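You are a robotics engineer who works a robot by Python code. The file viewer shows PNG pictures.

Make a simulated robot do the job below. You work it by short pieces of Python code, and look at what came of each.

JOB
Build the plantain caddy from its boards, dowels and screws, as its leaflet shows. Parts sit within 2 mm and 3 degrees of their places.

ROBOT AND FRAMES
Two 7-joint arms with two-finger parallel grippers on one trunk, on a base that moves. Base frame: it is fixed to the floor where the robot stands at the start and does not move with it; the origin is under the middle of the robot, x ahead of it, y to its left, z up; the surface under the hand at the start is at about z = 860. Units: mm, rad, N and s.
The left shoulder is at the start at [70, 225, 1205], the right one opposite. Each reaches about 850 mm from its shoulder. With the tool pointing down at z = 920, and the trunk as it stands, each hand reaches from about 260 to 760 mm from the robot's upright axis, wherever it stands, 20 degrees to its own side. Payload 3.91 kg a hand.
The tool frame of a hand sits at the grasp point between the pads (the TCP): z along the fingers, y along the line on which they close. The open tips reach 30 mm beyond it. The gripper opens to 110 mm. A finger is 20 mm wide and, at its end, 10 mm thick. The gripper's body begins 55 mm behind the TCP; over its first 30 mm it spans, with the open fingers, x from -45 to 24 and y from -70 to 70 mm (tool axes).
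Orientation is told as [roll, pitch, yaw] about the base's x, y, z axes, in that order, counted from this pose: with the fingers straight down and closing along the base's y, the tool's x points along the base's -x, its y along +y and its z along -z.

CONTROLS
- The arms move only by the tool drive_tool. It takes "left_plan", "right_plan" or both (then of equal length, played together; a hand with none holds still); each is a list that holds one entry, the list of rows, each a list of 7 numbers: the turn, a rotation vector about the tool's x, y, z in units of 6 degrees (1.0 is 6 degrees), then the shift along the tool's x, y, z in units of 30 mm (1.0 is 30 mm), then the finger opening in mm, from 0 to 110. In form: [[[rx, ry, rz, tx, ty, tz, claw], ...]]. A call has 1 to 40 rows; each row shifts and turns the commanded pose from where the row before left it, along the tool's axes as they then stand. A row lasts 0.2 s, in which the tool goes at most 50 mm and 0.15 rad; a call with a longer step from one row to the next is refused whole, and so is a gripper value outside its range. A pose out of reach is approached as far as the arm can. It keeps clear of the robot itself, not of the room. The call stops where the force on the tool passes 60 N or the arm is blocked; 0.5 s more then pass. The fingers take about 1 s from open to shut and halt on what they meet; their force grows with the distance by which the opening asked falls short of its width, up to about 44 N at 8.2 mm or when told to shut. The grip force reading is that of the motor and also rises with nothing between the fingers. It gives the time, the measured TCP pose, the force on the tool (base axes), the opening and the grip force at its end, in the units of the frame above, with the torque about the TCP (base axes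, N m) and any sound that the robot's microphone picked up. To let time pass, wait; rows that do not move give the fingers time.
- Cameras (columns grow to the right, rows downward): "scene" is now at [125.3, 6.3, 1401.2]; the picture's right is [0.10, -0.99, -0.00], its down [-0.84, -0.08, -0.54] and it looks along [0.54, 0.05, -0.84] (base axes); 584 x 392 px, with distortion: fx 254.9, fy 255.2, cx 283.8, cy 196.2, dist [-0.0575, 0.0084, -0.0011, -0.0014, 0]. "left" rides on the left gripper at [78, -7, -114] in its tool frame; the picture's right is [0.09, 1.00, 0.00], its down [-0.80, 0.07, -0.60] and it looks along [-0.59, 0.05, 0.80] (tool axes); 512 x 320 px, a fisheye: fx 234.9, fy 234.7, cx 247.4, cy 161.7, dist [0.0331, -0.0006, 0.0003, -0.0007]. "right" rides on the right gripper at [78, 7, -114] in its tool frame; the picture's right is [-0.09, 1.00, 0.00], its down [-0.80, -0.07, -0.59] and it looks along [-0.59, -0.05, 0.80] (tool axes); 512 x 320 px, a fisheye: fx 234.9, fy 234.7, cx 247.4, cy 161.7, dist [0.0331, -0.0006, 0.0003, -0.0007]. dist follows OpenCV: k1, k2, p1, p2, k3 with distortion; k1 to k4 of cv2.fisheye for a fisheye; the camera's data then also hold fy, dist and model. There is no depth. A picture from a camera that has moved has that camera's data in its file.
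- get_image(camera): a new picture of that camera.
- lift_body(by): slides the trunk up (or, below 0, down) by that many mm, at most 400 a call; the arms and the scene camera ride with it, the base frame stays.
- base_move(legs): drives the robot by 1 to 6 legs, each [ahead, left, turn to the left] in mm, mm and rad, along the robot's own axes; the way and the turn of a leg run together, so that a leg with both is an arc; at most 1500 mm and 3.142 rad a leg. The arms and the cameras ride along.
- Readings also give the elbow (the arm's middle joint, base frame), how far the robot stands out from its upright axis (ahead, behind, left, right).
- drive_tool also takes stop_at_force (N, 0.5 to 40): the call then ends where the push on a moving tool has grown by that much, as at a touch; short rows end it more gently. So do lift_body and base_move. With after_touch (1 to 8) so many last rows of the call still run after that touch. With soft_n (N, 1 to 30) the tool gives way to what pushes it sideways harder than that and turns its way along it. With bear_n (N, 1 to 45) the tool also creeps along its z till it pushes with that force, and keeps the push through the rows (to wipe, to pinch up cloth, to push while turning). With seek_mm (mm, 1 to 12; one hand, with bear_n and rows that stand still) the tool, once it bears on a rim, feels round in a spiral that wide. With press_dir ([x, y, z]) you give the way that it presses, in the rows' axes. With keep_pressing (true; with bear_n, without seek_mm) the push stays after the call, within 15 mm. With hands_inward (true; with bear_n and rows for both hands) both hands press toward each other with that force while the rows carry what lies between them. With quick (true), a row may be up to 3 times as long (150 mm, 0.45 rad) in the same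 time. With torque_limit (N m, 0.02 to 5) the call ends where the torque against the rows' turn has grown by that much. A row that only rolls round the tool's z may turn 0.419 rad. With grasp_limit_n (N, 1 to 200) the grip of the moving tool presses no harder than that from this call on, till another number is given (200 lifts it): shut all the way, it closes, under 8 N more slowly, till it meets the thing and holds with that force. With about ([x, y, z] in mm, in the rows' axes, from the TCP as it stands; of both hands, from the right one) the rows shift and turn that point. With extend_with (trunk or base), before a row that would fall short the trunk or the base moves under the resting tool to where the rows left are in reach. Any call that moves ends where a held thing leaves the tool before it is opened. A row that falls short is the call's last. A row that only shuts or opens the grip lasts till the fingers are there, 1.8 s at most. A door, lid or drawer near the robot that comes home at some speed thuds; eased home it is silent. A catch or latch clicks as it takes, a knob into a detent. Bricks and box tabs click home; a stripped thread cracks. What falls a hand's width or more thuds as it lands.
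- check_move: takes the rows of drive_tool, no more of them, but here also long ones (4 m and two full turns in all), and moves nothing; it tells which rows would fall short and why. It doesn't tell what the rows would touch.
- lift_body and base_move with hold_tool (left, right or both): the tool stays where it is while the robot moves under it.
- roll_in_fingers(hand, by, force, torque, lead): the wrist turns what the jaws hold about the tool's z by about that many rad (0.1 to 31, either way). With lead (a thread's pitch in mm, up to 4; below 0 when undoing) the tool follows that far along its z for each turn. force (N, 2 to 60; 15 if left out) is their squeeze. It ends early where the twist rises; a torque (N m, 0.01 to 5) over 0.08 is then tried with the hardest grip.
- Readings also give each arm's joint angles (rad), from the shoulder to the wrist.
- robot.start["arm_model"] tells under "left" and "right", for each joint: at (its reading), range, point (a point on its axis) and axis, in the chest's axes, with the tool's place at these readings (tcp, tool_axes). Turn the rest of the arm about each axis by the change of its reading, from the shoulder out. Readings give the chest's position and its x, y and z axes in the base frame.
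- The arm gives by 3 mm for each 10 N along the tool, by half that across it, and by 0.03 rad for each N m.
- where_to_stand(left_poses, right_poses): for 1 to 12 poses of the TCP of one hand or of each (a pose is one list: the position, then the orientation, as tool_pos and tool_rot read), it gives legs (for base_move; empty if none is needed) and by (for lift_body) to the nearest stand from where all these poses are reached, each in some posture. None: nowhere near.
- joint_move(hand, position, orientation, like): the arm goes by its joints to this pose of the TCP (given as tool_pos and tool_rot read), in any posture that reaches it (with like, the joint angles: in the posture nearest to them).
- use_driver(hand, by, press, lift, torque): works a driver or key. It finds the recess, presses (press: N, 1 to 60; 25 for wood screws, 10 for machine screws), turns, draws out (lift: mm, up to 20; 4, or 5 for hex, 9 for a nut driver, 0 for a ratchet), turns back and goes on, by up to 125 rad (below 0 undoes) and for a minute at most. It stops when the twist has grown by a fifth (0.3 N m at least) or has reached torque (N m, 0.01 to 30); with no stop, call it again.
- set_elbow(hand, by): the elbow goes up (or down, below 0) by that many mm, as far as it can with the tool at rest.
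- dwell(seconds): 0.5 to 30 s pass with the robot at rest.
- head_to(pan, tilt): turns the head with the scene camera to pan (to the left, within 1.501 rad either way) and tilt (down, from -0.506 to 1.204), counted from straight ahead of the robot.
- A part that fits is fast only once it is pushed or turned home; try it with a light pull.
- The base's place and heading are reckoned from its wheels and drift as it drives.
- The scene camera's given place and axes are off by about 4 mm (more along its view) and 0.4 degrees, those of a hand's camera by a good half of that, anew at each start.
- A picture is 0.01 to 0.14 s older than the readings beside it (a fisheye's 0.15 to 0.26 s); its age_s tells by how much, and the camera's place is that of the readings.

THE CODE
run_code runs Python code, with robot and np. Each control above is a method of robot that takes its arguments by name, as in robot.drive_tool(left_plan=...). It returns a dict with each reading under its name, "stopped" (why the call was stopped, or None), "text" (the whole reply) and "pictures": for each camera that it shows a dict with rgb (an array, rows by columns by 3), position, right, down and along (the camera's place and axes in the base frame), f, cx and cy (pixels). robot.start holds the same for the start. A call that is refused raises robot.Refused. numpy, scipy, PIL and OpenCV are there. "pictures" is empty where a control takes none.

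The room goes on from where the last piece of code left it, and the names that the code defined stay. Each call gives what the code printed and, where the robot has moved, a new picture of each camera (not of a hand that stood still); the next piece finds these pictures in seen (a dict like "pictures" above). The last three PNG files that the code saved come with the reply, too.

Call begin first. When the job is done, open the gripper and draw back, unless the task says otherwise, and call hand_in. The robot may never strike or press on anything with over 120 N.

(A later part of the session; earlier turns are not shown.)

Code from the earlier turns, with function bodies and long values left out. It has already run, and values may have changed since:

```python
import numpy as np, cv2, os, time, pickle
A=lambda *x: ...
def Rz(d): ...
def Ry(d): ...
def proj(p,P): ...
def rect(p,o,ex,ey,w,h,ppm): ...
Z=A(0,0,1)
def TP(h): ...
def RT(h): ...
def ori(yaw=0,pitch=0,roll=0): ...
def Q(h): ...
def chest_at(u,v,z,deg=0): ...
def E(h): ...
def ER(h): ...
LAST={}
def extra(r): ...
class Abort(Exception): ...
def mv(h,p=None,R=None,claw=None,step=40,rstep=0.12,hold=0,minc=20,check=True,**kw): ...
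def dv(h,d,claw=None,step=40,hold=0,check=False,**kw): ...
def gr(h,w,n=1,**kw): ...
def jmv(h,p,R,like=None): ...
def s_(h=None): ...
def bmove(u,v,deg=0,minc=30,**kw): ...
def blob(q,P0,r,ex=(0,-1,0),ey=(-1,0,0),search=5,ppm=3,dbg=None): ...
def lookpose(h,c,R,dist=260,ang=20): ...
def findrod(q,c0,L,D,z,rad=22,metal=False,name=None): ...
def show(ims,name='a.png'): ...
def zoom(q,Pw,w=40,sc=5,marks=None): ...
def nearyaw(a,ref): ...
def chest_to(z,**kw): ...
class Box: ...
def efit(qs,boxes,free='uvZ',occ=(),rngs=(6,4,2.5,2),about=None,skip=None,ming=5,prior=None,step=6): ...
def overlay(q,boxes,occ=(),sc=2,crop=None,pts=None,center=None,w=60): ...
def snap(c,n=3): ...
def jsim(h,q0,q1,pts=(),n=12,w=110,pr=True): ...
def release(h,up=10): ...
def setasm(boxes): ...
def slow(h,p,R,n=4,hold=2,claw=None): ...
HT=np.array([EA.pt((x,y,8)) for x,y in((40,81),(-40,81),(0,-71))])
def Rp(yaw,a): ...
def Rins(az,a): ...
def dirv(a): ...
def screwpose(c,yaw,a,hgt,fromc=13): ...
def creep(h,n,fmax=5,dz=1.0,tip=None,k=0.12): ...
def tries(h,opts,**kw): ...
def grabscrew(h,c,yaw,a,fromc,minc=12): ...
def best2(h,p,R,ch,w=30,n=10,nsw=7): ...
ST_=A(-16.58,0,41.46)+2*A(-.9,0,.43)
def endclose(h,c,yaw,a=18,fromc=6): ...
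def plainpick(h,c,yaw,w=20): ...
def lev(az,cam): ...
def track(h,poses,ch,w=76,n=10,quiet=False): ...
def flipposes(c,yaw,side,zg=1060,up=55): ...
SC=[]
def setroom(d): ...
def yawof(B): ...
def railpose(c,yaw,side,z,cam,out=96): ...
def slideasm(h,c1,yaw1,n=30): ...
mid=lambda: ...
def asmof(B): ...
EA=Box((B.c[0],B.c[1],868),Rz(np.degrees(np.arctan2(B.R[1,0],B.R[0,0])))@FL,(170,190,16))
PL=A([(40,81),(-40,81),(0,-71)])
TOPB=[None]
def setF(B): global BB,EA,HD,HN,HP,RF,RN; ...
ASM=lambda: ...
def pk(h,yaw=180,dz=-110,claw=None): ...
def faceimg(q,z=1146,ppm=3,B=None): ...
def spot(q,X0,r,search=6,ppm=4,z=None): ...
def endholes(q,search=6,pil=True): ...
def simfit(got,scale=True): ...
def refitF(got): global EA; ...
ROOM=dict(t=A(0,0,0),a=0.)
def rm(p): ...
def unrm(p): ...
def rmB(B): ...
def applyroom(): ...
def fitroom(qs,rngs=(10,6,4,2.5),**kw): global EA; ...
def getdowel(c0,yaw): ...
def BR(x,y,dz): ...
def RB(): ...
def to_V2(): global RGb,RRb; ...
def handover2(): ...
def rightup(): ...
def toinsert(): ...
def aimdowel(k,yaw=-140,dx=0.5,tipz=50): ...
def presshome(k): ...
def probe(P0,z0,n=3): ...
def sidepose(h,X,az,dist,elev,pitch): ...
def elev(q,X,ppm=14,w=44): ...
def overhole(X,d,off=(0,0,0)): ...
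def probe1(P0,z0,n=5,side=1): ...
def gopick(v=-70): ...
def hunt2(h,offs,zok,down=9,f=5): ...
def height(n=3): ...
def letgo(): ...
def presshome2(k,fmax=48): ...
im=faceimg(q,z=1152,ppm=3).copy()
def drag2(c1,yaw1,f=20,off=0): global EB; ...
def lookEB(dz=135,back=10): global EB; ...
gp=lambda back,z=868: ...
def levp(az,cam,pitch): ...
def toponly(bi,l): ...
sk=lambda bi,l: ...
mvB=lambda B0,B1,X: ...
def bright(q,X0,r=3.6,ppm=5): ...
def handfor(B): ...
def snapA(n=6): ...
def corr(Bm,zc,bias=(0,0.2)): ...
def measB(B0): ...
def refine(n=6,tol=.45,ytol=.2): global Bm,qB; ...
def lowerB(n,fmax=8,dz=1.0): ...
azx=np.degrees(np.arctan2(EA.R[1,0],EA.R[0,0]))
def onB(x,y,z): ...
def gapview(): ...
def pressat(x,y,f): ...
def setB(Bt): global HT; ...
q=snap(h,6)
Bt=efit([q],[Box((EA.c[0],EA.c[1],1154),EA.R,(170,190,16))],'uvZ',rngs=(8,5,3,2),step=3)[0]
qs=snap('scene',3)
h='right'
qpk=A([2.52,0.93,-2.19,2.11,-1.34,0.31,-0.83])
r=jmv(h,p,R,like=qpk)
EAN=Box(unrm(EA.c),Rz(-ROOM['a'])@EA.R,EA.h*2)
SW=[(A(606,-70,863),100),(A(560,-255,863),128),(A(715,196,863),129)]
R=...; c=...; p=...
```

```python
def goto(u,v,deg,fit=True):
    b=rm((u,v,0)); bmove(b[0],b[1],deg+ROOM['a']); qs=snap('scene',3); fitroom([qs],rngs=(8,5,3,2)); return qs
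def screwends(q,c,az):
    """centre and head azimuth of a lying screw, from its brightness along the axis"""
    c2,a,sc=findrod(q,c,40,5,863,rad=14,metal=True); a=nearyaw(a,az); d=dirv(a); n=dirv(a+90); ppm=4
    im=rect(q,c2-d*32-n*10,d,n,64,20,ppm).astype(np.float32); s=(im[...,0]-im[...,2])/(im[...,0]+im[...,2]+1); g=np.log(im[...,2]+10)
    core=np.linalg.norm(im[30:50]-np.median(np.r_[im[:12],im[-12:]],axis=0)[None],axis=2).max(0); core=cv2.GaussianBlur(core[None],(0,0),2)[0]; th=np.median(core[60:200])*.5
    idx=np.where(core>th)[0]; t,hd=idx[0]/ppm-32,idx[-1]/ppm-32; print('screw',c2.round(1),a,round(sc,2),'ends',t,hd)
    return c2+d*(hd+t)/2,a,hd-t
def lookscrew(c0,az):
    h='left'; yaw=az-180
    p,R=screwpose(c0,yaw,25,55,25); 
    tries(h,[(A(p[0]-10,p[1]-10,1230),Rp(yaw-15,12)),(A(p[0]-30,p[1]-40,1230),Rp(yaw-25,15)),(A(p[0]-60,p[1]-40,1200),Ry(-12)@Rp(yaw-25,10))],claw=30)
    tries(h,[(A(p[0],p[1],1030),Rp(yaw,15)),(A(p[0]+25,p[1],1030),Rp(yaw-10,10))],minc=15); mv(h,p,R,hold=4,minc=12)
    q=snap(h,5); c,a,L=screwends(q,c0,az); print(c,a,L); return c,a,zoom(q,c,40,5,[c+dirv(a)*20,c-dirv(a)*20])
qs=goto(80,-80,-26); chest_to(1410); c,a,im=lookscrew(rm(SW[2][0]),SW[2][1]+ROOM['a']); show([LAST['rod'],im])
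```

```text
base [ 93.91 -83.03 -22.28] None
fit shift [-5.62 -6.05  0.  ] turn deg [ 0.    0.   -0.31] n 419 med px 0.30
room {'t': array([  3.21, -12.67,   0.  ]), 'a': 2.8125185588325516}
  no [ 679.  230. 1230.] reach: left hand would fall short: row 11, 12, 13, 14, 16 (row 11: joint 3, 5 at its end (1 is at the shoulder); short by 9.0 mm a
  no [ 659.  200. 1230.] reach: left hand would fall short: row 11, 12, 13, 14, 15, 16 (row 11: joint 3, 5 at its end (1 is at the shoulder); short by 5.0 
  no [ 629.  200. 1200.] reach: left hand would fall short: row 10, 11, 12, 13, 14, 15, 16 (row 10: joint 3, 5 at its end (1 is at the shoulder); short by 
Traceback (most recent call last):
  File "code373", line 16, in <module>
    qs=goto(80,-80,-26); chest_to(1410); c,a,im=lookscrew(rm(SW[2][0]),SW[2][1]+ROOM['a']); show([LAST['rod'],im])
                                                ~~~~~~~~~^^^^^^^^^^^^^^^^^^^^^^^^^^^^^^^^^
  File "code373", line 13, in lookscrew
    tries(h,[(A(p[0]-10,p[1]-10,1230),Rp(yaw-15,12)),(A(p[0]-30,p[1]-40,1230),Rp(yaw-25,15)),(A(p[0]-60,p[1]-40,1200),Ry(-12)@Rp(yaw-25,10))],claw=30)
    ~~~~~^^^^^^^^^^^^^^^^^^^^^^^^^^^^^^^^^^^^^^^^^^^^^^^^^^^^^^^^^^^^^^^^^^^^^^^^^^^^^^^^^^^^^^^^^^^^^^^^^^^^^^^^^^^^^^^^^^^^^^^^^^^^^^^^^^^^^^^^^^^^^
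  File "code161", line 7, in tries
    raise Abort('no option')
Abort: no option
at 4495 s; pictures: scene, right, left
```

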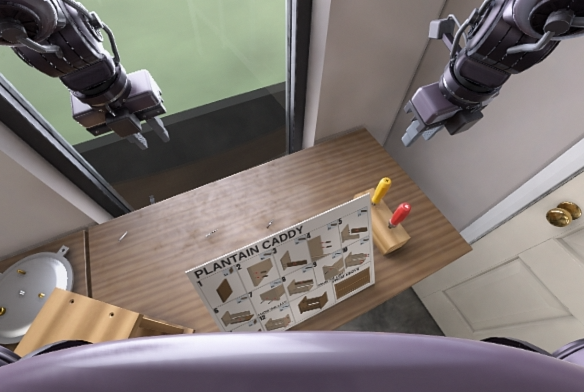

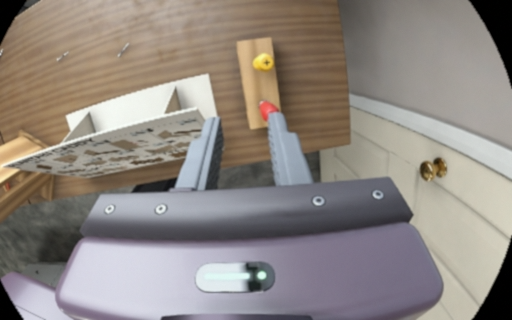

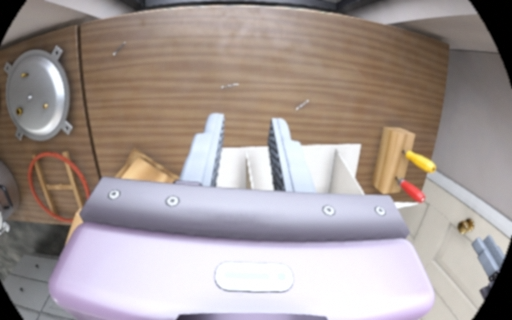

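```python
def lookscrew(c0,az,via):
    h='left'; yaw=az-180; p,R=screwpose(c0,yaw,25,55,25)
    for v in via: mv(h,v[0],v[1],claw=30,minc=18)
    mv(h,p,R,hold=4,minc=12)
    q=snap(h,5); c,a,L=screwends(q,c0,az); print(c,a,L); return c,a,zoom(q,c,40,5,[c+dirv(a)*20,c-dirv(a)*20])
c,a,im=lookscrew(rm(SW[2][0]),SW[2][1]+ROOM['a'],[((650,0,1130),Ry(-10)@ori(-130)),((690,150,1030),Rp(-60,15))]); show([LAST['rod'],im]); s_('left')
```

```text
screw [708.4 232.2 863. ] 61.5 0.07 ends -32.0 31.75
[708.34 232.06 863.  ] 61.5 63.75
L [688.7 241.3 945.6] rpy [ -0.2 -25.  -48.3] F [ 0.  -0.6  0. ] M [ 0.02  0.01 -0.01] w 30.8 g 0.1 q [ 1.43  1.45 -2.23  1.42 -0.36  0.27  1.2 ] (67, 'wall/body')
at 4503 s; pictures: scene, left, a.png
```

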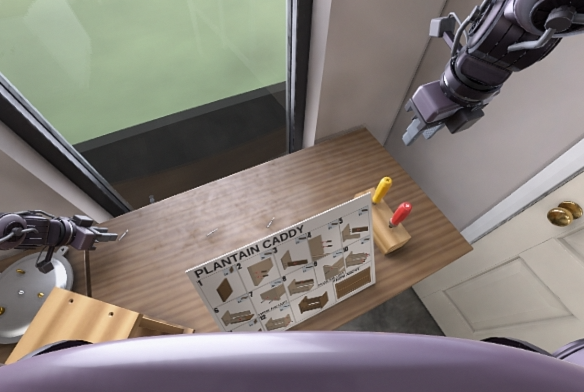

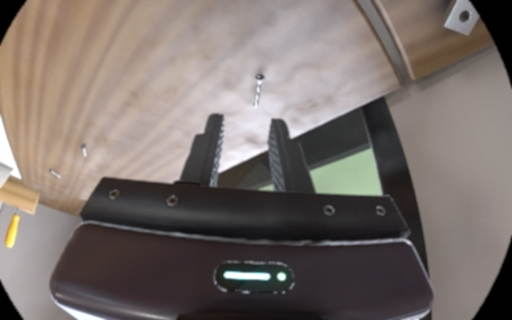

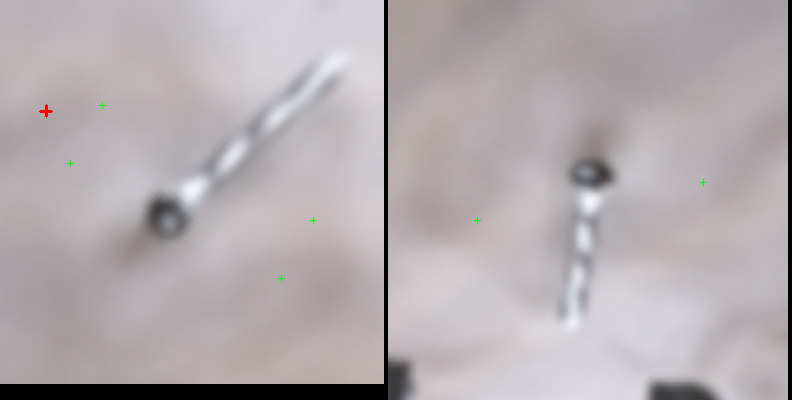

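```python
c=A(717.3,222.1,863); a=132.5
p,R=screwpose(c,a-180,25,22,12); mv('left',p,R,claw=20,step=12,hold=3,minc=12); q=snap('left',4)
im0=zoom(q,c,32,6,[c+dirv(a)*20+Z,c-dirv(a)*20-Z]); show([im0]+grabscrew('left',c,a-180,25,12))
```

```text
touch True [709.9 231.8 860.2] want [709.2 230.9 866. ]
L [706.2 233.7 915.7] rpy [ -0.1 -24.9 -47.4] F [ 0.9 -0.5 -0.8] M [ 0.01  0.03 -0.02] w 2.5 g 44.5 q [ 1.28  1.33 -2.16  1.29 -0.28  0.29  1.28] (50, 'wall/body')
at 4512 s; pictures: scene, left, a.png
```

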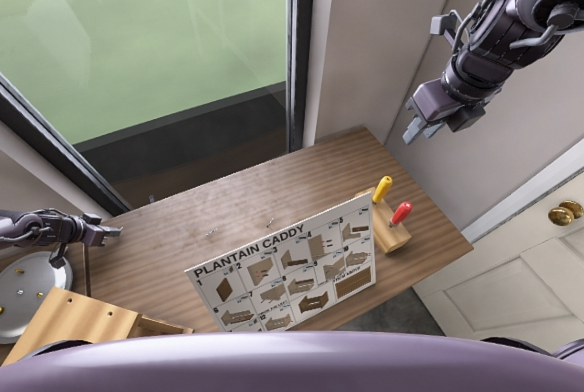

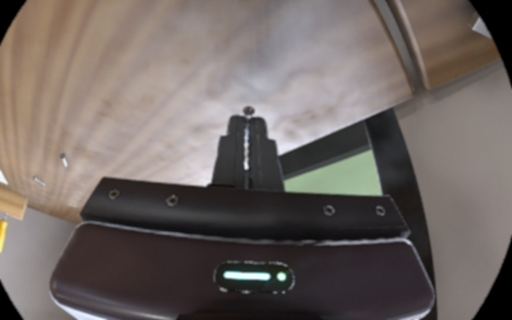

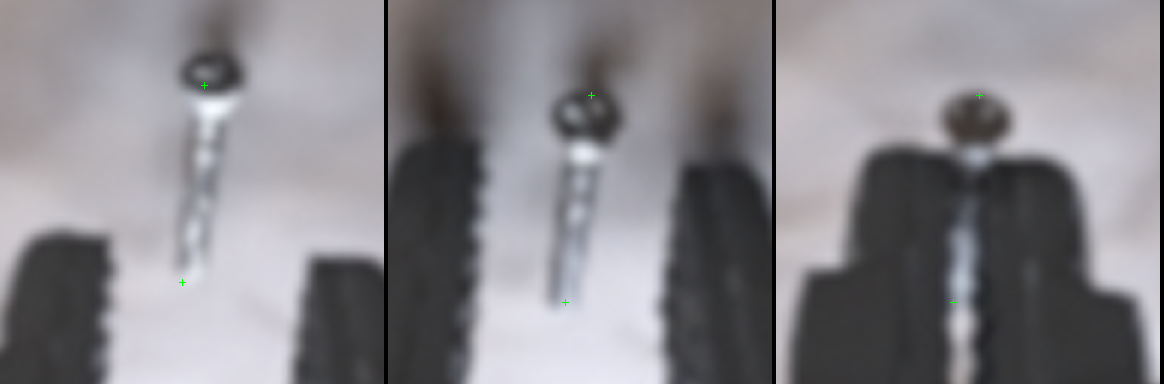

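```python
h='left'; mv(h,(690,150,1030),Rp(-60,15),minc=12); mv(h,(650,0,1130),Ry(-10)@ori(-130)); chest_to(1440); pk(h,200)
def locB():
    qs=snap('scene',3); Bt=TOPB[0]; setB(Box(A(*rm(EAN.c)[:2],1154),Rz(ROOM['a'])@EAN.R,Bt.h*2)); Bs=efit([qs],ASM(),'uvZ',rngs=(10,6,4,2.5,2)); setB(Bs[-1]); print(TOPB[0]); return qs
qs=goto(-165,-10,8); locB()
def fitB(q,search=7):
    got={}
    for k in range(3):
        if k in SC: continue
        uv=proj(q,HT[k])[0]
        if not(8<uv[0]<504 and 7<uv[1]<170) or any(o.hides(q['position'],A([HT[k]]),4)[0] for o in q['occ']): continue
        X,con,ro=blob(q,HT[k],3.2,search=search)
        if con>.25 and ro<.07: got[k]=X
    Bt=efit([q],[TOPB[0]],'uvZ',rngs=(7,4,2.5,2),step=3,prior=.1)[0]; setB(Bt); print('holes vs edges',{k:(X-HT[k])[:2].round(1).tolist() for k,X in got.items()}); return got
STk=ST_+A(-1.8,0,0.85); RI=Rins(-65,26); mv(h,HT[1]+A(0,0,90)+dirv(115)*40-RI@STk,RI,hold=4); q=snap(h,4); fitB(q); show([overlay(q,[TOPB[0]],sc=2.2,pts=HT)]); s_(h)
```

```text
base [-167.07  -32.36   11.36] None
fit shift [ 4.43 -3.64  0.  ] turn deg [0.   0.   0.17] n 473 med px 0.47
room {'t': array([  6.99, -17.58,   0.  ]), 'a': 2.981992464449496}
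fit shift [-3.62 10.73  0.  ] turn deg [0.   0.   1.21] n 503 med px 0.23
Box([ 325.   192.2 1154. ], rot [159.6   83.24   0.  ])
fit shift [3.32 3.98 0.  ] turn deg [ 0.    0.   -0.69] n 19 med px 0.08
holes vs edges {}
L [ 338.9  177.1 1290.7] rpy [ -0.1  63.9 114.7] F [ 0.3  0.6 -0.7] M [-0.03 -0.03 -0.03] w 2.5 g 43.9 q [ 1.94  1.07 -2.15  1.86 -0.19  0.56 -1.75] (107, 'asm/fing')
at 4527 s; pictures: scene, right, left, a.png
```

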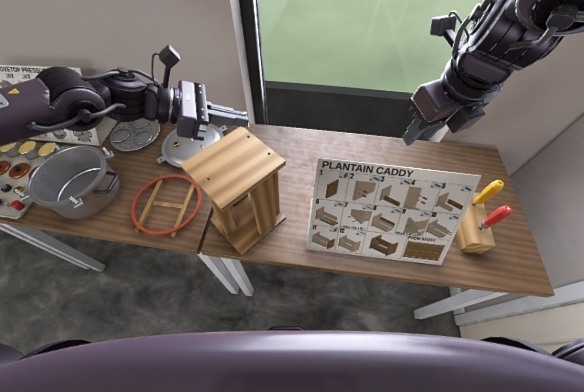

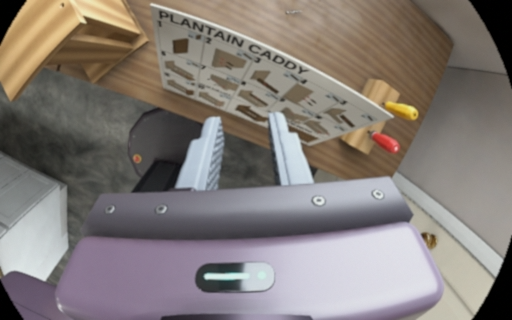

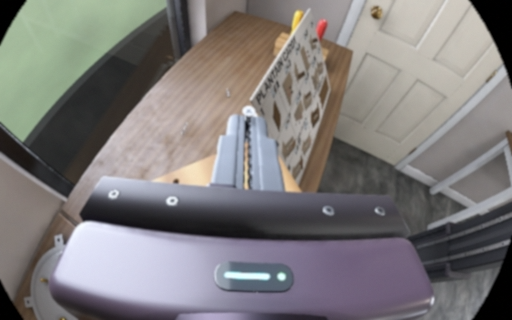

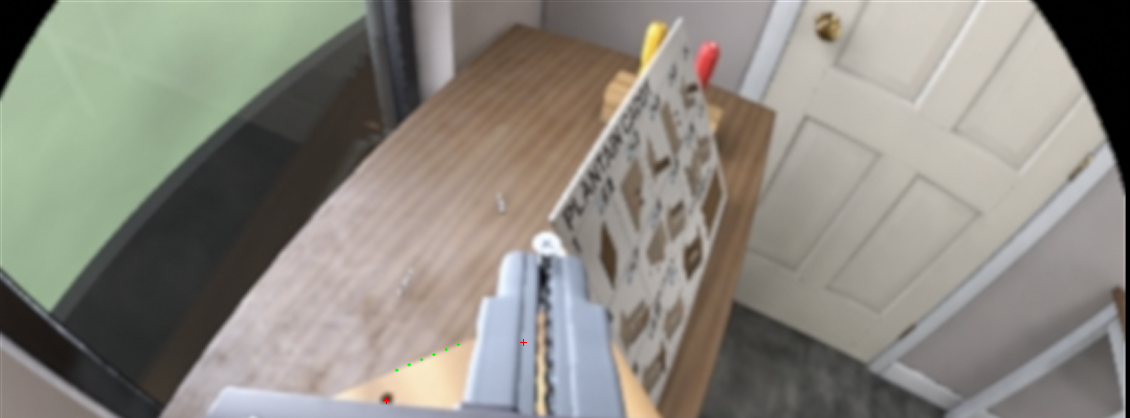

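```python
def aimscrew(k,az,side=1,fwd=0.5):
    h='left'; RI=Rins(az,26)
    mv(h,HT[k]+A(0,0,12)+side*RI[:,1]*42-RI@STk,RI,step=15,hold=4,minc=5)
    q=snap(h,4); X,con,ro=blob(q,HT[k],3.2,search=6); print('hole',(X-HT[k]).round(2),round(con,2),round(ro,2),'tool-est',(q['tool'][0]-E(h)).round(2)); im=zoom(q,X,25,7,[X])
    if con<.3: show([im]); raise Abort('hole')
    Xh=X-(q['tool'][0]-E(h)); mv(h,Xh+A(0,0,5)+dirv(az)*fwd-RI@STk,RI,step=8,hold=4,minc=0); return X,im
def rside(X,az,pitch=42,dist=235,ang=13):
    R=Rins(az,pitch); mv('right',lookpose('right',X,R,dist=dist,ang=ang),R,claw=70,hold=4,minc=20)
def sidepic(X,n=6):
    q=snap('right',n); return zoom(q,X+A(0,0,8),26,9)
X,im=aimscrew(1,-65,side=-1); rside(X,25); show([im,sidepic(X)])
```

```text
hole [1.06 1.02 0.  ] 0.64 0.02 tool-est [-0.11 -0.6  -1.91]
at 4535 s; pictures: scene, right, left, a.png
```

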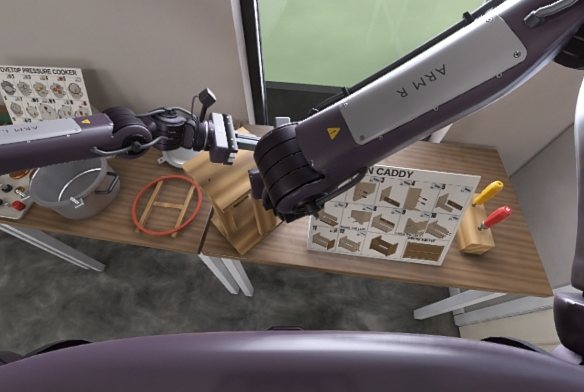

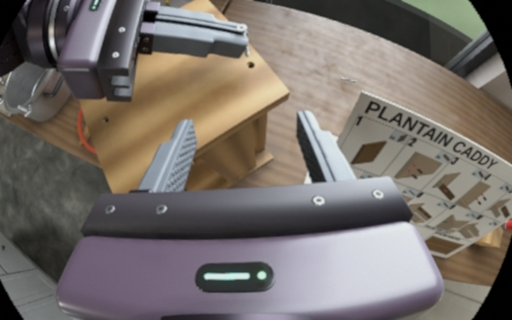

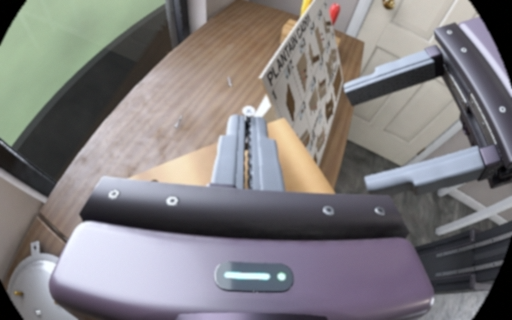

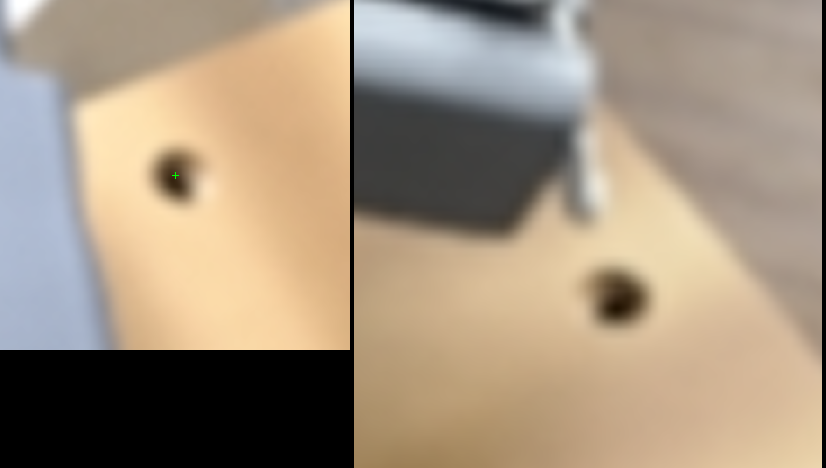

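```python
h='left'; tip=lambda:TP(h)+RT(h)@STk; print(tip(),X)
def sidepic2(X):
    q=snap('right',6); Xr,con,ro=blob(q,X,3.2,search=6); print('hole by right',(Xr-X).round(1),'tip',tip().round(1)); return zoom(q,X+A(0,0,6),20,11,[tip(),X,A(*tip()[:2],1162)])
i1=sidepic2(X); slow(h,E(h)+dirv(-65)*2+dirv(-155)*1+A(0,0,-4),ER(h),n=3,hold=3); show([i1,sidepic2(X)])
```

```text
[ 372.25  117.47 1169.37] [ 372.    117.55 1162.  ]
hole by right [-1.6 -3.5  0. ] tip [ 372.2  117.5 1169.4]
hole by right [-2.4 -2.9  0. ] tip [ 372.4  115.4 1165.7]
at 4537 s; pictures: scene, left, a.png
```

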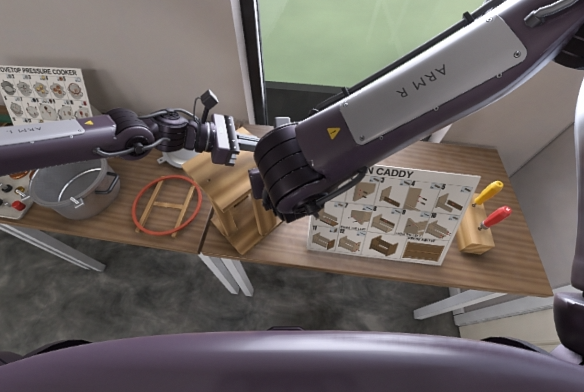

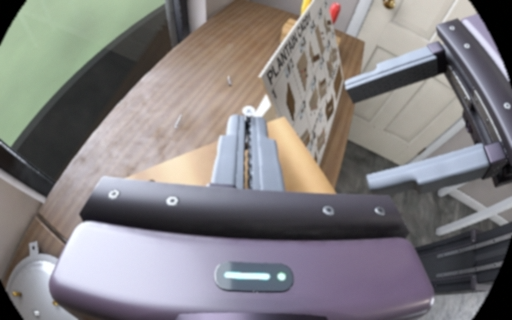

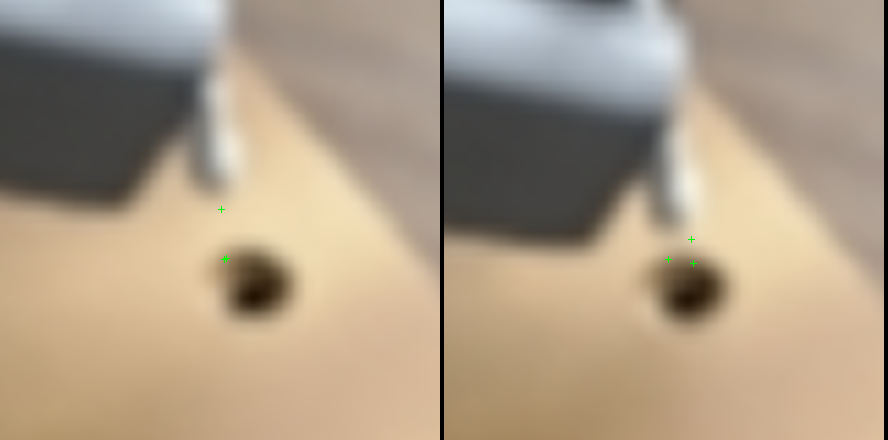

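```python
slow(h,E(h)+dirv(-155)*1.8+dirv(-65)*0.2,ER(h),n=2,hold=3); i1=sidepic2(X)
creep(h,13,3.5,tip=STk,k=.25); show([i1,sidepic2(X)])
```

```text
hole by right [-1.9 -2.8  0. ] tip [ 369.8  113.9 1165.6]
1165.3 [-0.6 -0.8 -0.3]; 1162.8 [-0.3  0.3  0.8]; 1161.7 [0.8 0.3 0.7]; 1161.1 [ 0.1 -0.2  0.5]; 1160.2 [ 0.  -0.2 -0.3]; 1159.0 [-0.1  0.1  0.3]; 1158.8 [ 0.4 -0.7 -0.1]; 1157.0 [ 0.2 -0.3 -0.3]; 1156.7 [-1.1 -0.1  0.4]; 1155.9 [ 0.4 -0.6  0.1]; 1155.0 [ 0.1 -0.2 -0.7]; 1153.4 [ 0.6 -1.8  1.3]; 1152.7 [ 0.6 -0.2  0.5]; 
hole by right [-3.   2.5  0. ] tip [ 371.1  115.4 1152.7]
at 4550 s; pictures: scene, left, a.png
```

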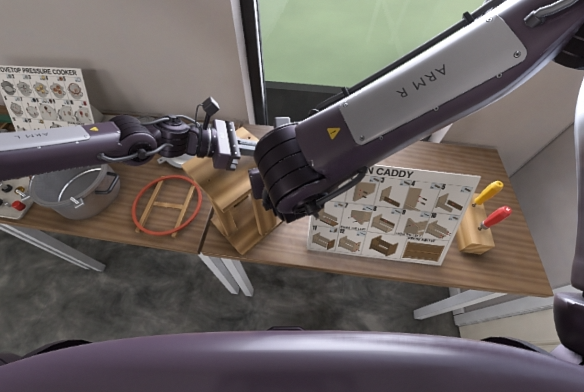

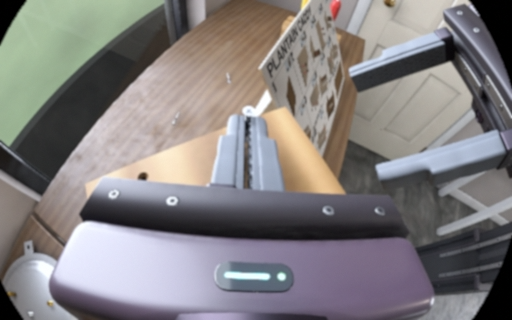

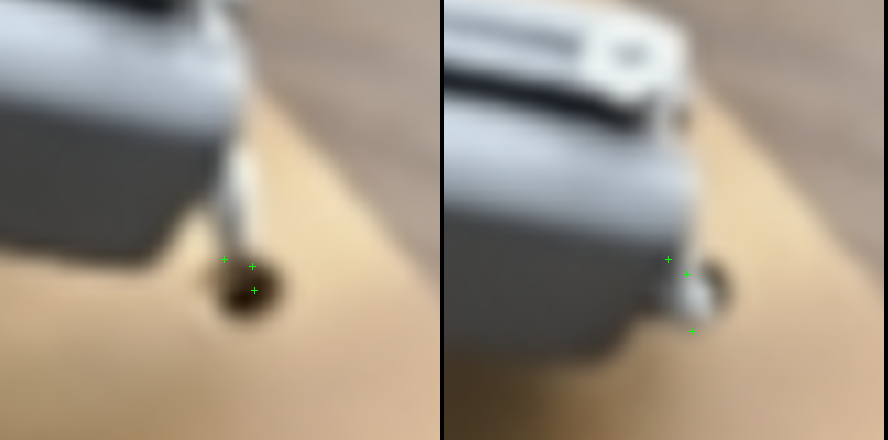

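```python
def letscrew(k):
    h='left'; R=ER(h); gr(h,8,3); gr(h,22,2); mv(h,E(h)-R[:,2]*30+A(0,0,5),R,step=8,hold=3,check=False)
    if k not in SC: SC.append(k)
    setB(TOPB[0]); q=snap('right',5); ql=snap(h,4); return [zoom(q,HT[k]+A(0,0,12),26,8,[HT[k],HT[k]+A(0,0,24)]),zoom(ql,HT[k]+A(0,0,12),34,6,[HT[k],HT[k]+A(0,0,24)])]
creep(h,2,3,tip=STk,k=.25); show(letscrew(1))
```

```text
1151.3 [-0.7 -0.1 -1.3]; 1149.4 [-0.5 -0.4  0.2];
at 4556 s; pictures: scene, left, a.png
```

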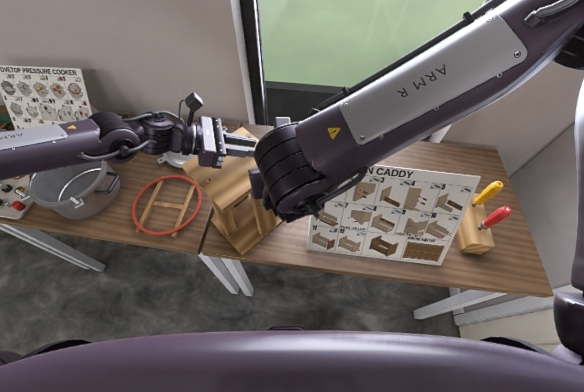

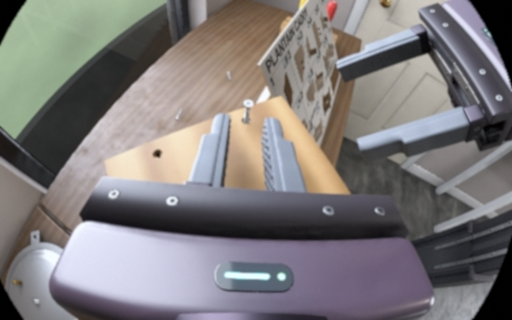

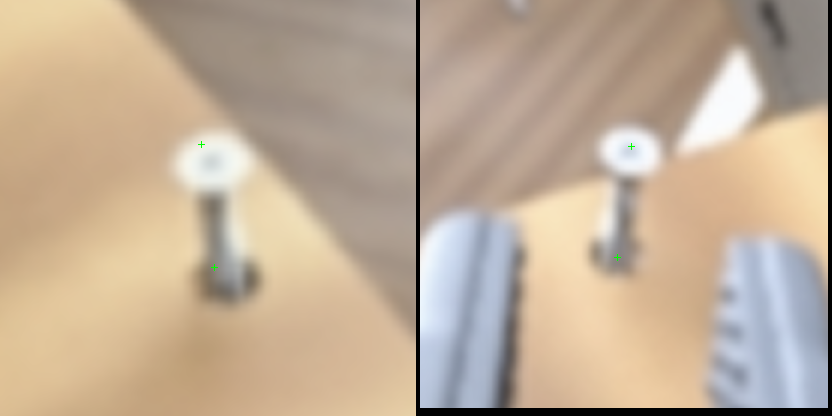

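```python
def bothpark():
    mv('right',E('right')-ER('right')[:,2]*30+A(0,-20,30),None); pk('right',200,claw=40); dv('left',(0,0,70)); pk('left',200,claw=30)
bothpark(); EAN=Box(unrm(EA.c),Rz(-ROOM['a'])@EA.R,EA.h*2)
qs=goto(80,-230,0); chest_to(1380)
def lookscrew2(c0,az,via):
    h='left'; yaw=az-180; p,R=screwpose(c0,yaw,8,50,10)
    for v in via: mv(h,v[0],v[1],claw=30,minc=18)
    mv(h,p,R,claw=40,hold=4,minc=12); q=snap(h,5); c,a,sc=findrod(q,c0,40,5,863,rad=14,metal=True); print(c,a,sc); return q,c,a
c0=rm(SW[0][0]); q,c,a=lookscrew2(c0,100+ROOM['a'],[(A(c0[0]+10,c0[1],1120),Ry(-8)@ori(-110))]); show([LAST['rod']]); s_('left')
```

```text
base [ 102.38 -248.46    2.93] None
fit shift [-0.77  3.71  0.  ] turn deg [0.   0.   0.35] n 429 med px 0.36
room {'t': array([  4.91, -16.46,   0.  ]), 'a': 3.329553643763446}
[618.62 -41.15 863.  ] 103.5 0.3330134451389313
L [613.2 -48.2 942. ] rpy [  0.1  -8.  -76.8] F [ 0.2 -0.8  0.7] M [ 0.02  0.03 -0.01] w 39.9 g 0.1 q [ 1.52  0.59 -2.1   1.45 -0.89  0.09  1.06] (108, 'asm/fore')
at 4574 s; pictures: scene, right, left, a.png
```

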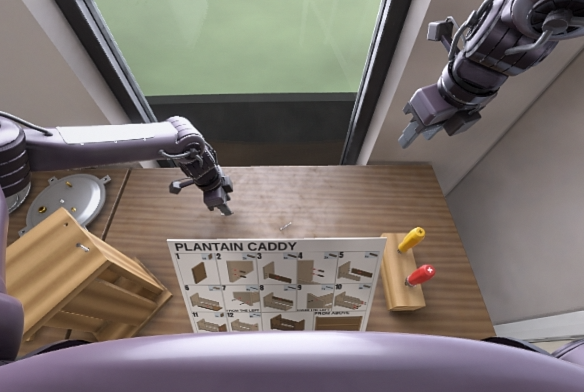

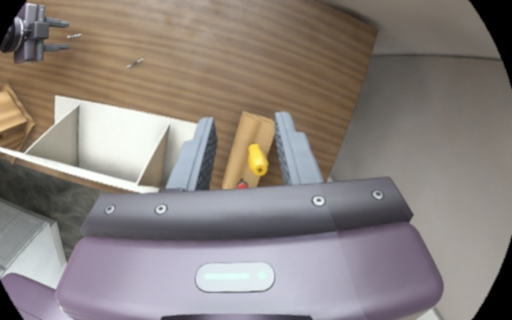

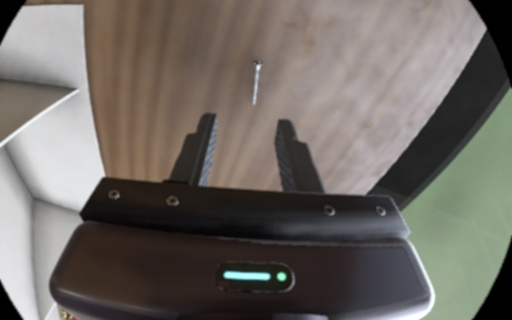

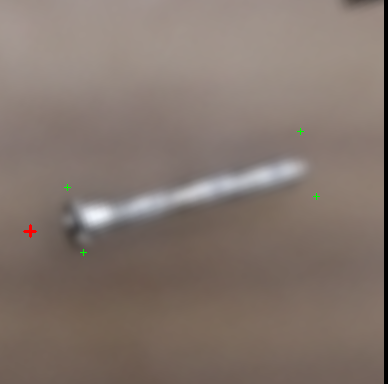

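```python
a=103.2; c=A(618.4,-40.8,863); p,R=screwpose(c,a-180,25,22,12); mv('left',p,R,claw=20,step=12,hold=3,minc=12); q=snap('left',4)
im0=zoom(q,c,32,6,[c+dirv(a)*20+Z,c-dirv(a)*20-Z]); show([im0]+grabscrew('left',c,a-180,25,12))
```

```text
touch True [616.  -28.7 861. ] want [615.7 -29.1 866. ]
L [615.5 -23.8 917.1] rpy [  0.1 -24.9 -77.1] F [-0.4 -0.2 -0.2] M [-0.    0.02  0.01] w 2.0 g 43.6 q [ 1.4   0.77 -2.08  1.4  -0.6   0.26  0.87] (59, 'asm/fore')
at 4582 s; pictures: scene, left, a.png
```

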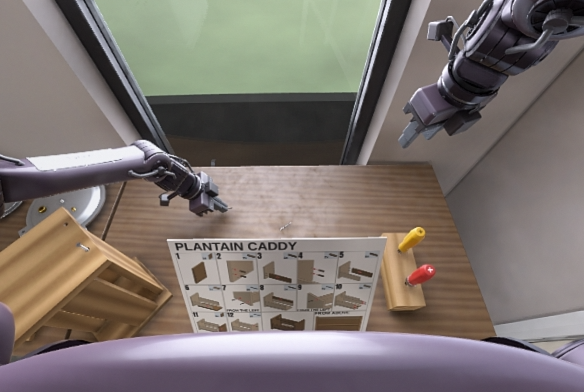

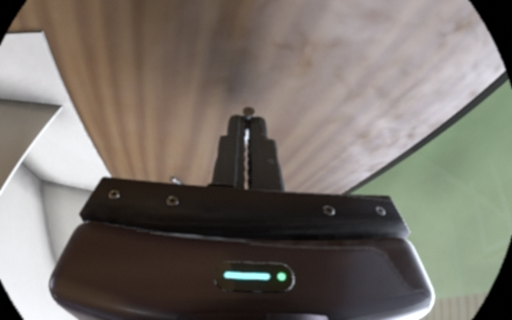

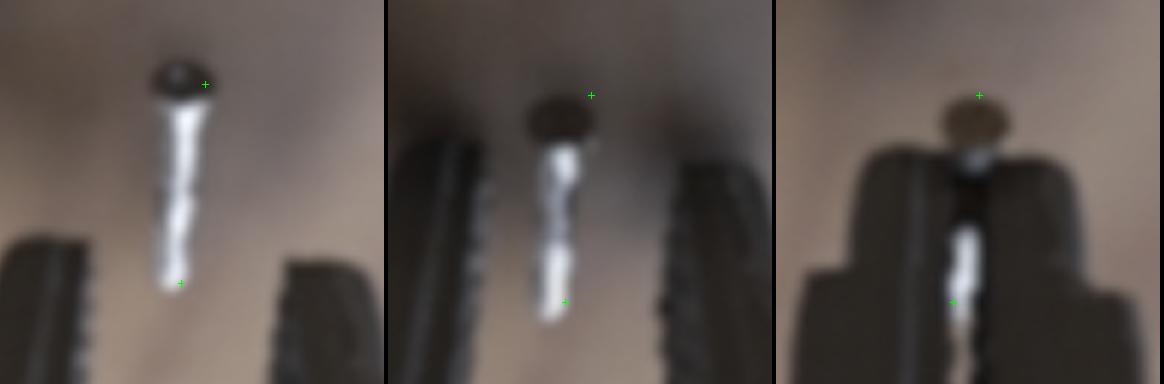

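```python
h='left'; mv(h,A(630,-40,1120),Ry(-8)@ori(-110),minc=15); chest_to(1440); pk(h,200)
qs=goto(-165,-10,8); locB(); setB(TOPB[0].moved((3.5,3.5,0),(0,0,-0.012)))
RI=Rins(-65,26); mv(h,HT[0]+A(0,0,75)-RI[:,1]*42-RI@STk,RI); X,im=aimscrew(0,-65,side=-1,fwd=1.5); rside(X,25,pitch=45,dist=250); show([im,sidepic2(X)])
```

```text
base [-163.63  -26.87   10.61] None
fit shift [1.93 0.24 0.  ] turn deg [ 0.    0.   -0.31] n 475 med px 0.43
room {'t': array([  8.02, -13.9 ,   0.  ]), 'a': 3.017611973232324}
fit shift [-3.44 -3.44  0.  ] turn deg [0.   0.   0.67] n 504 med px 0.23
Box([ 325.8  196.6 1154. ], rot [159.59  83.25   0.  ])
hole [0.74 1.57 0.  ] 0.68 0.01 tool-est [ 0.28 -0.5  -1.4 ]
hole by right [-1.4 -4.4  0. ] tip [ 420.7  188.  1166.6]
at 4601 s; pictures: scene, right, left, a.png
```

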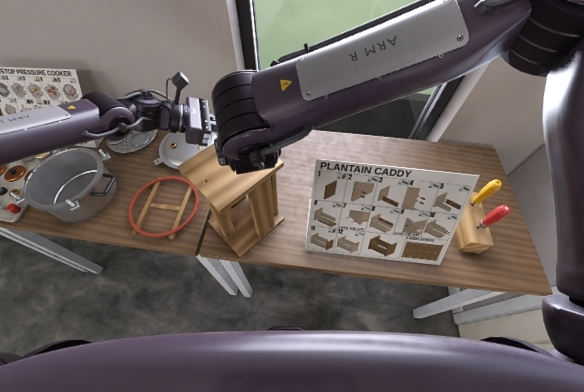

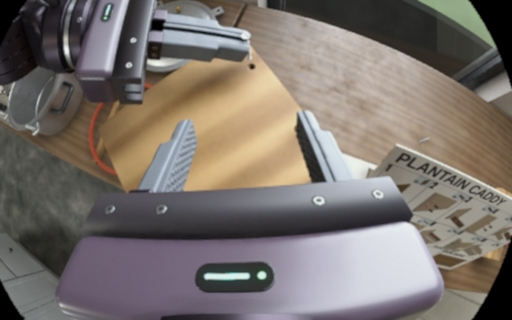

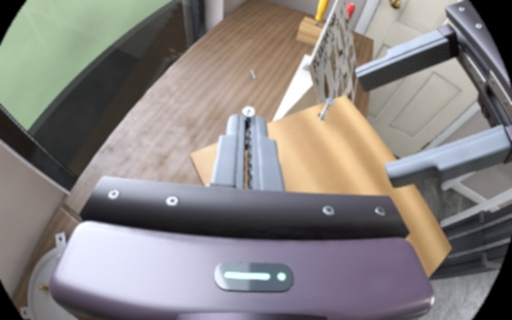

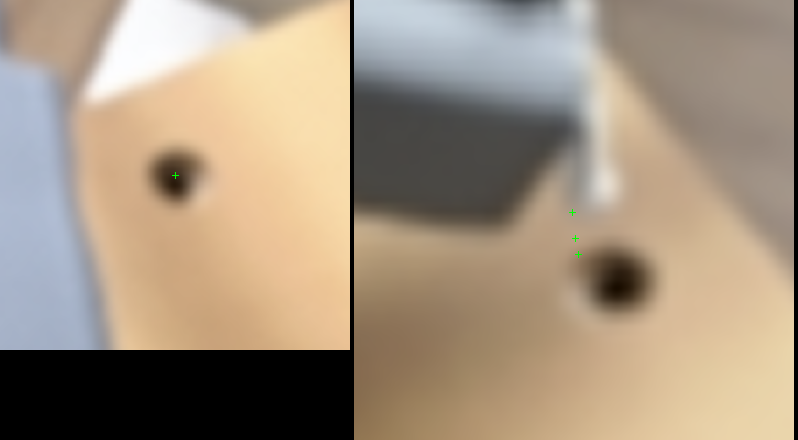

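```python
slow(h,E(h)+dirv(-155)*3.0+dirv(-65)*0.7+A(0,0,-1),ER(h),n=2,hold=3); i1=sidepic2(X)
creep(h,14,3.5,tip=STk,k=.25); show([i1,sidepic2(X)])
```

```text
hole by right [-2.1 -3.1  0. ] tip [ 416.5  184.  1166.8]
1167.4 [ 0.4 -0.2  0.6]; 1163.8 [-0.3 -0.5  0.4]; 1163.8 [0.3 0.7 0.1]; 1163.8 [ 0.4  0.6 -0.6]; 1161.6 [-0.1  0.   1.3]; 1161.7 [ 1.2 -1.   0. ]; 1160.5 [-0.  -0.5 -0.2]; 1158.0 [-0.9  0.5  0.3]; 1158.1 [ 0.1  0.2 -0.8]; 1158.6 [-0.2 -0.6  0.4]; 1156.0 [-0.2  0.3  0.1]; 1154.0 [-0.5 -0.2 -0.8]; 1153.9 [-0.3 -0.2  1.6]; 1153.5 [0.6 0.4 0.2]; 
hole by right [-4.   3.3  0. ] tip [ 415.5  184.8 1153.5]
at 4616 s; pictures: scene, left, a.png
```

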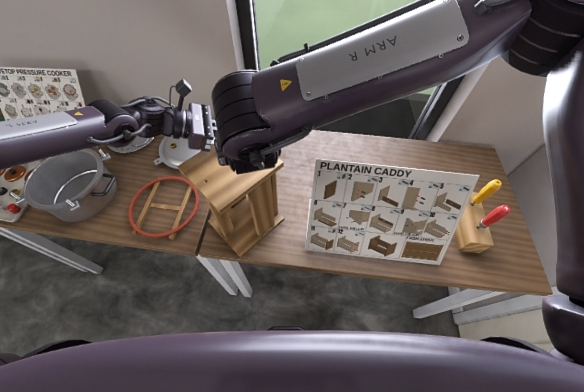

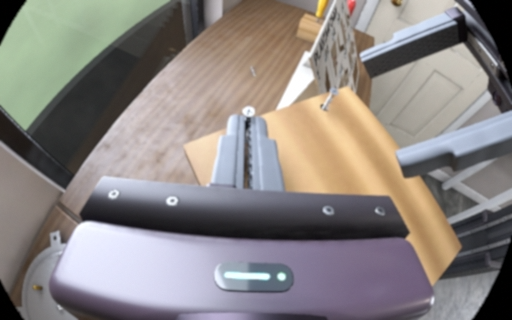

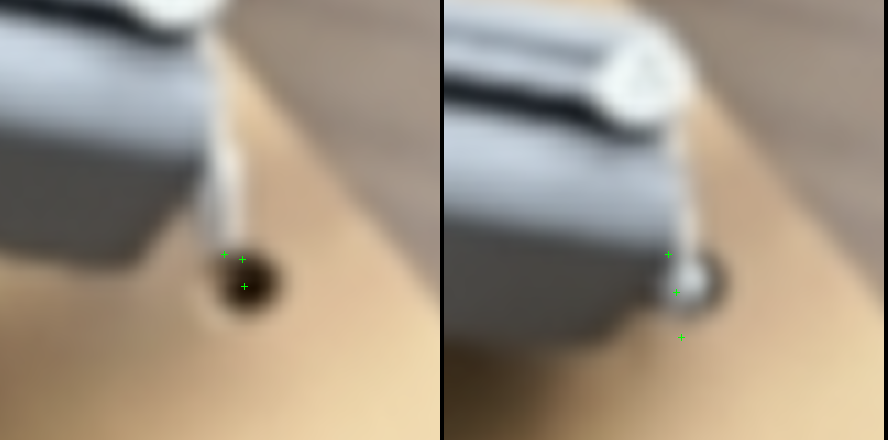

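```python
creep(h,3,3,tip=STk,k=.25); ims=letscrew(0)
bothpark(); EAN=Box(unrm(EA.c),Rz(-ROOM['a'])@EA.R,EA.h*2)
qs=goto(80,-325,-12); chest_to(1360)
c0=rm(SW[1][0])+A(3,9,0); q,c,a=lookscrew2(c0,128+ROOM['a'],[(A(c0[0]+45,c0[1]+10,1130),Ry(-8)@ori(-115)),(A(c0[0]+35,c0[1],1000),Rp(-65,5))]); show(ims+[LAST['rod']]); s_('left')
```

```text
1152.1 [ 0.7 -0.8  0.7]; 1152.3 [-0.1 -0.9  0.5]; 1152.1 [ 0.2 -1.2 -0.5]; 
base [ 110.18 -340.31   -9.27] None
fit shift [-2.13  9.91  0.  ] turn deg [0.   0.   0.51] n 389 med px 0.39
room {'t': array([ 3.95, -7.81,  0.  ]), 'a': 3.53032945198201}
[ 583.25 -225.51  863.  ] 129.0 0.28982770442962646
L [ 579.6 -216.9  942. ] rpy [ -0.2  -8.2 -48.6] F [-0.2  0.1  0.3] M [-0.02 -0.03  0.01] w 40.3 g 0.1 q [ 1.56  0.83 -2.12  1.84 -0.89 -0.19  1.84] (76, 'leaf/cam')
at 4644 s; pictures: scene, right, left, a.png
```

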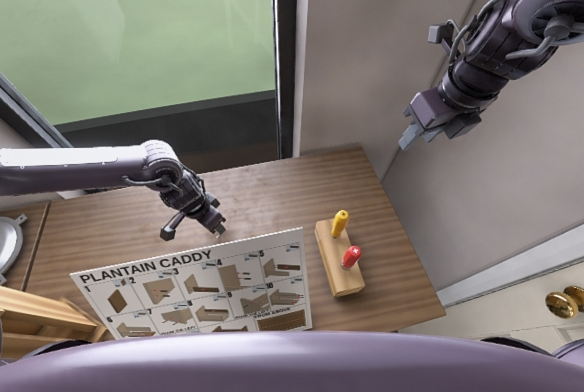

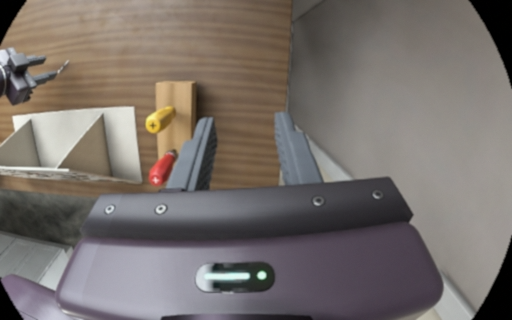

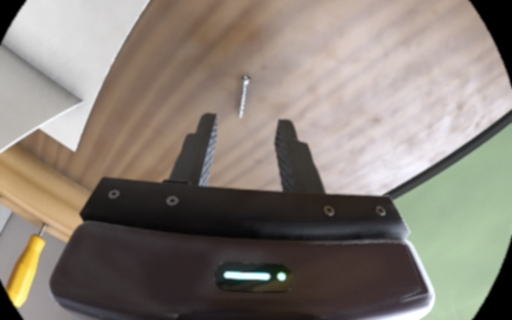

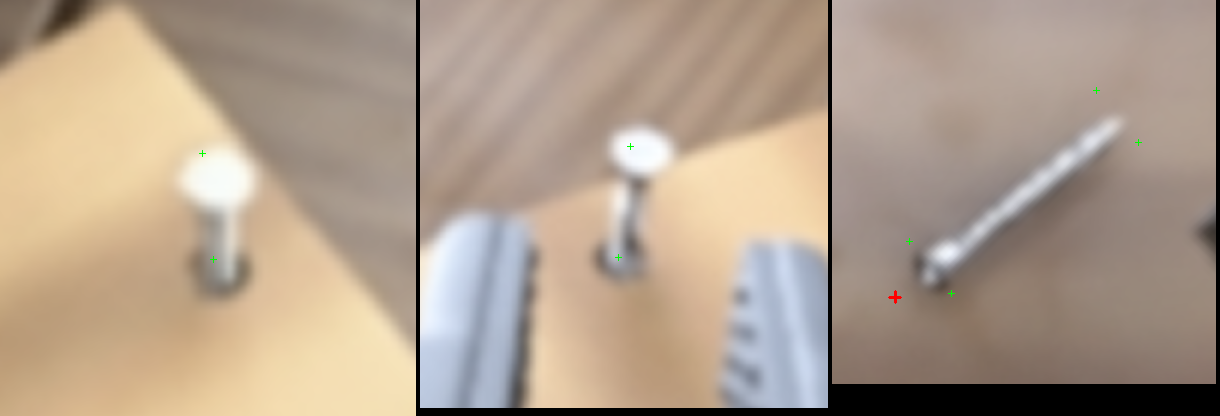

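```python
a=128.5; c=A(582.2,-225.3,863); p,R=screwpose(c,a-180,25,22,12.5); mv('left',p,R,claw=20,step=12,hold=3,minc=12); q=snap('left',4)
im0=zoom(q,c,32,6,[c+dirv(a)*20+Z,c-dirv(a)*20-Z]); show([im0]+grabscrew('left',c,a-180,25,12.5))
```

```text
touch True [ 573.8 -214.6  860.3] want [ 574.4 -215.5  866. ]
L [ 571.4 -211.8  916.2] rpy [ -0.1 -24.9 -51.4] F [-0.7 -0.1  0.3] M [-0.01 -0.01  0.01] w 2.5 g 44.2 q [ 1.43  1.05 -2.15  1.94 -0.46 -0.31  1.5 ] (35, 'leaf/cam')
at 4652 s; pictures: scene, left, a.png
```

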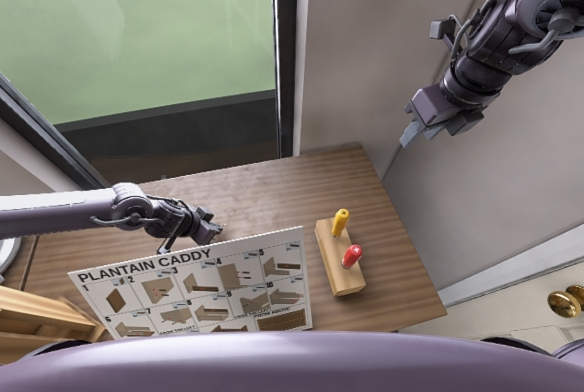

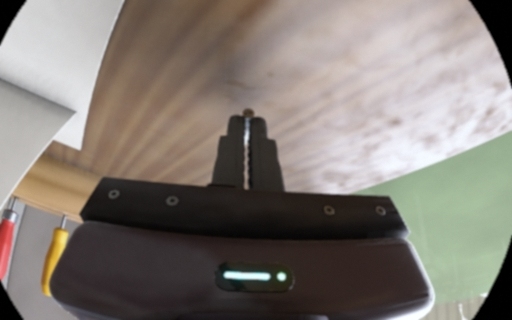

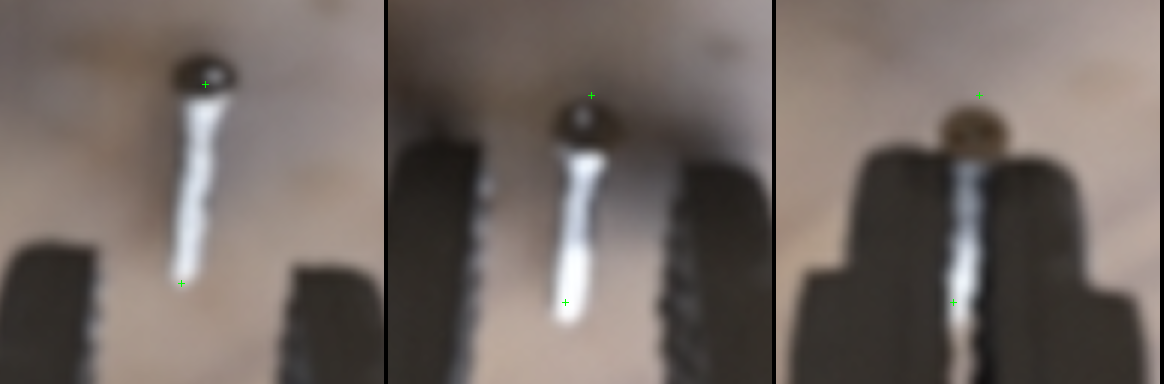

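```python
h='left'; STk=ST_+A(-3.3,0,1.5); mv(h,A(615,-215,1000),Rp(-65,5),minc=15); mv(h,A(625,-205,1130),Ry(-8)@ori(-115),minc=15); chest_to(1440); pk(h,200)
qs=goto(-190,-10,8); locB(); setB(TOPB[0].moved((3.5,3.5,0),(0,0,-0.012)))
RI=Rins(-65,26); mv(h,HT[2]+A(0,0,75)-RI[:,1]*42-RI@STk,RI); X,im=aimscrew(2,-65,side=-1,fwd=2.0); slow(h,E(h)+dirv(-155)*2,ER(h),n=1,hold=2); rside(X,25,pitch=45,dist=250); show([im,sidepic2(X)])
```

```text
base [-182.12  -21.7    11.87] None
fit shift [8.18 9.2  0.  ] turn deg [0.   0.   0.16] n 392 med px 0.50
room {'t': array([11.51,  0.15,  0.  ]), 'a': 3.6952057619435674}
fit shift [ -0.61 -17.8    0.  ] turn deg [0.  0.  0.3] n 511 med px 0.26
Box([ 329.6  200.1 1154. ], rot [159.38  83.66   0.  ])
hole [-1.6   0.52  0.  ] 0.62 0.02 tool-est [ 0.1   0.45 -0.28]
Traceback (most recent call last):
  File "code387", line 3, in <module>
    RI=Rins(-65,26); mv(h,HT[2]+A(0,0,75)-RI[:,1]*42-RI@STk,RI); X,im=aimscrew(2,-65,side=-1,fwd=2.0); slow(h,E(h)+dirv(-155)*2,ER(h),n=1,hold=2); rside(X,25,pitch=45,dist=250); show([im,sidepic2(X)])
                                                                                                                                                   ~~~~~^^^^^^^^^^^^^^^^^^^^^^^^
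  File "code377", line 8, in rside
    R=Rins(az,pitch); mv('right',lookpose('right',X,R,dist=dist,ang=ang),R,claw=70,hold=4,minc=20)
                      ~~^^^^^^^^^^^^^^^^^^^^^^^^^^^^^^^^^^^^^^^^^^^^^^^^^^^^^^^^^^^^^^^^^^^^^^^^^^
Abort: reach: right hand would fall short: row 11 (row 11: the arm would meet the robot's body; short by 18.0 mm and 0.017 rad; another posture of the arm reaches the last pose; with extend_with the robot looks for a place from which the rows are in reach)
at 4672 s; pictures: scene, right, left
```

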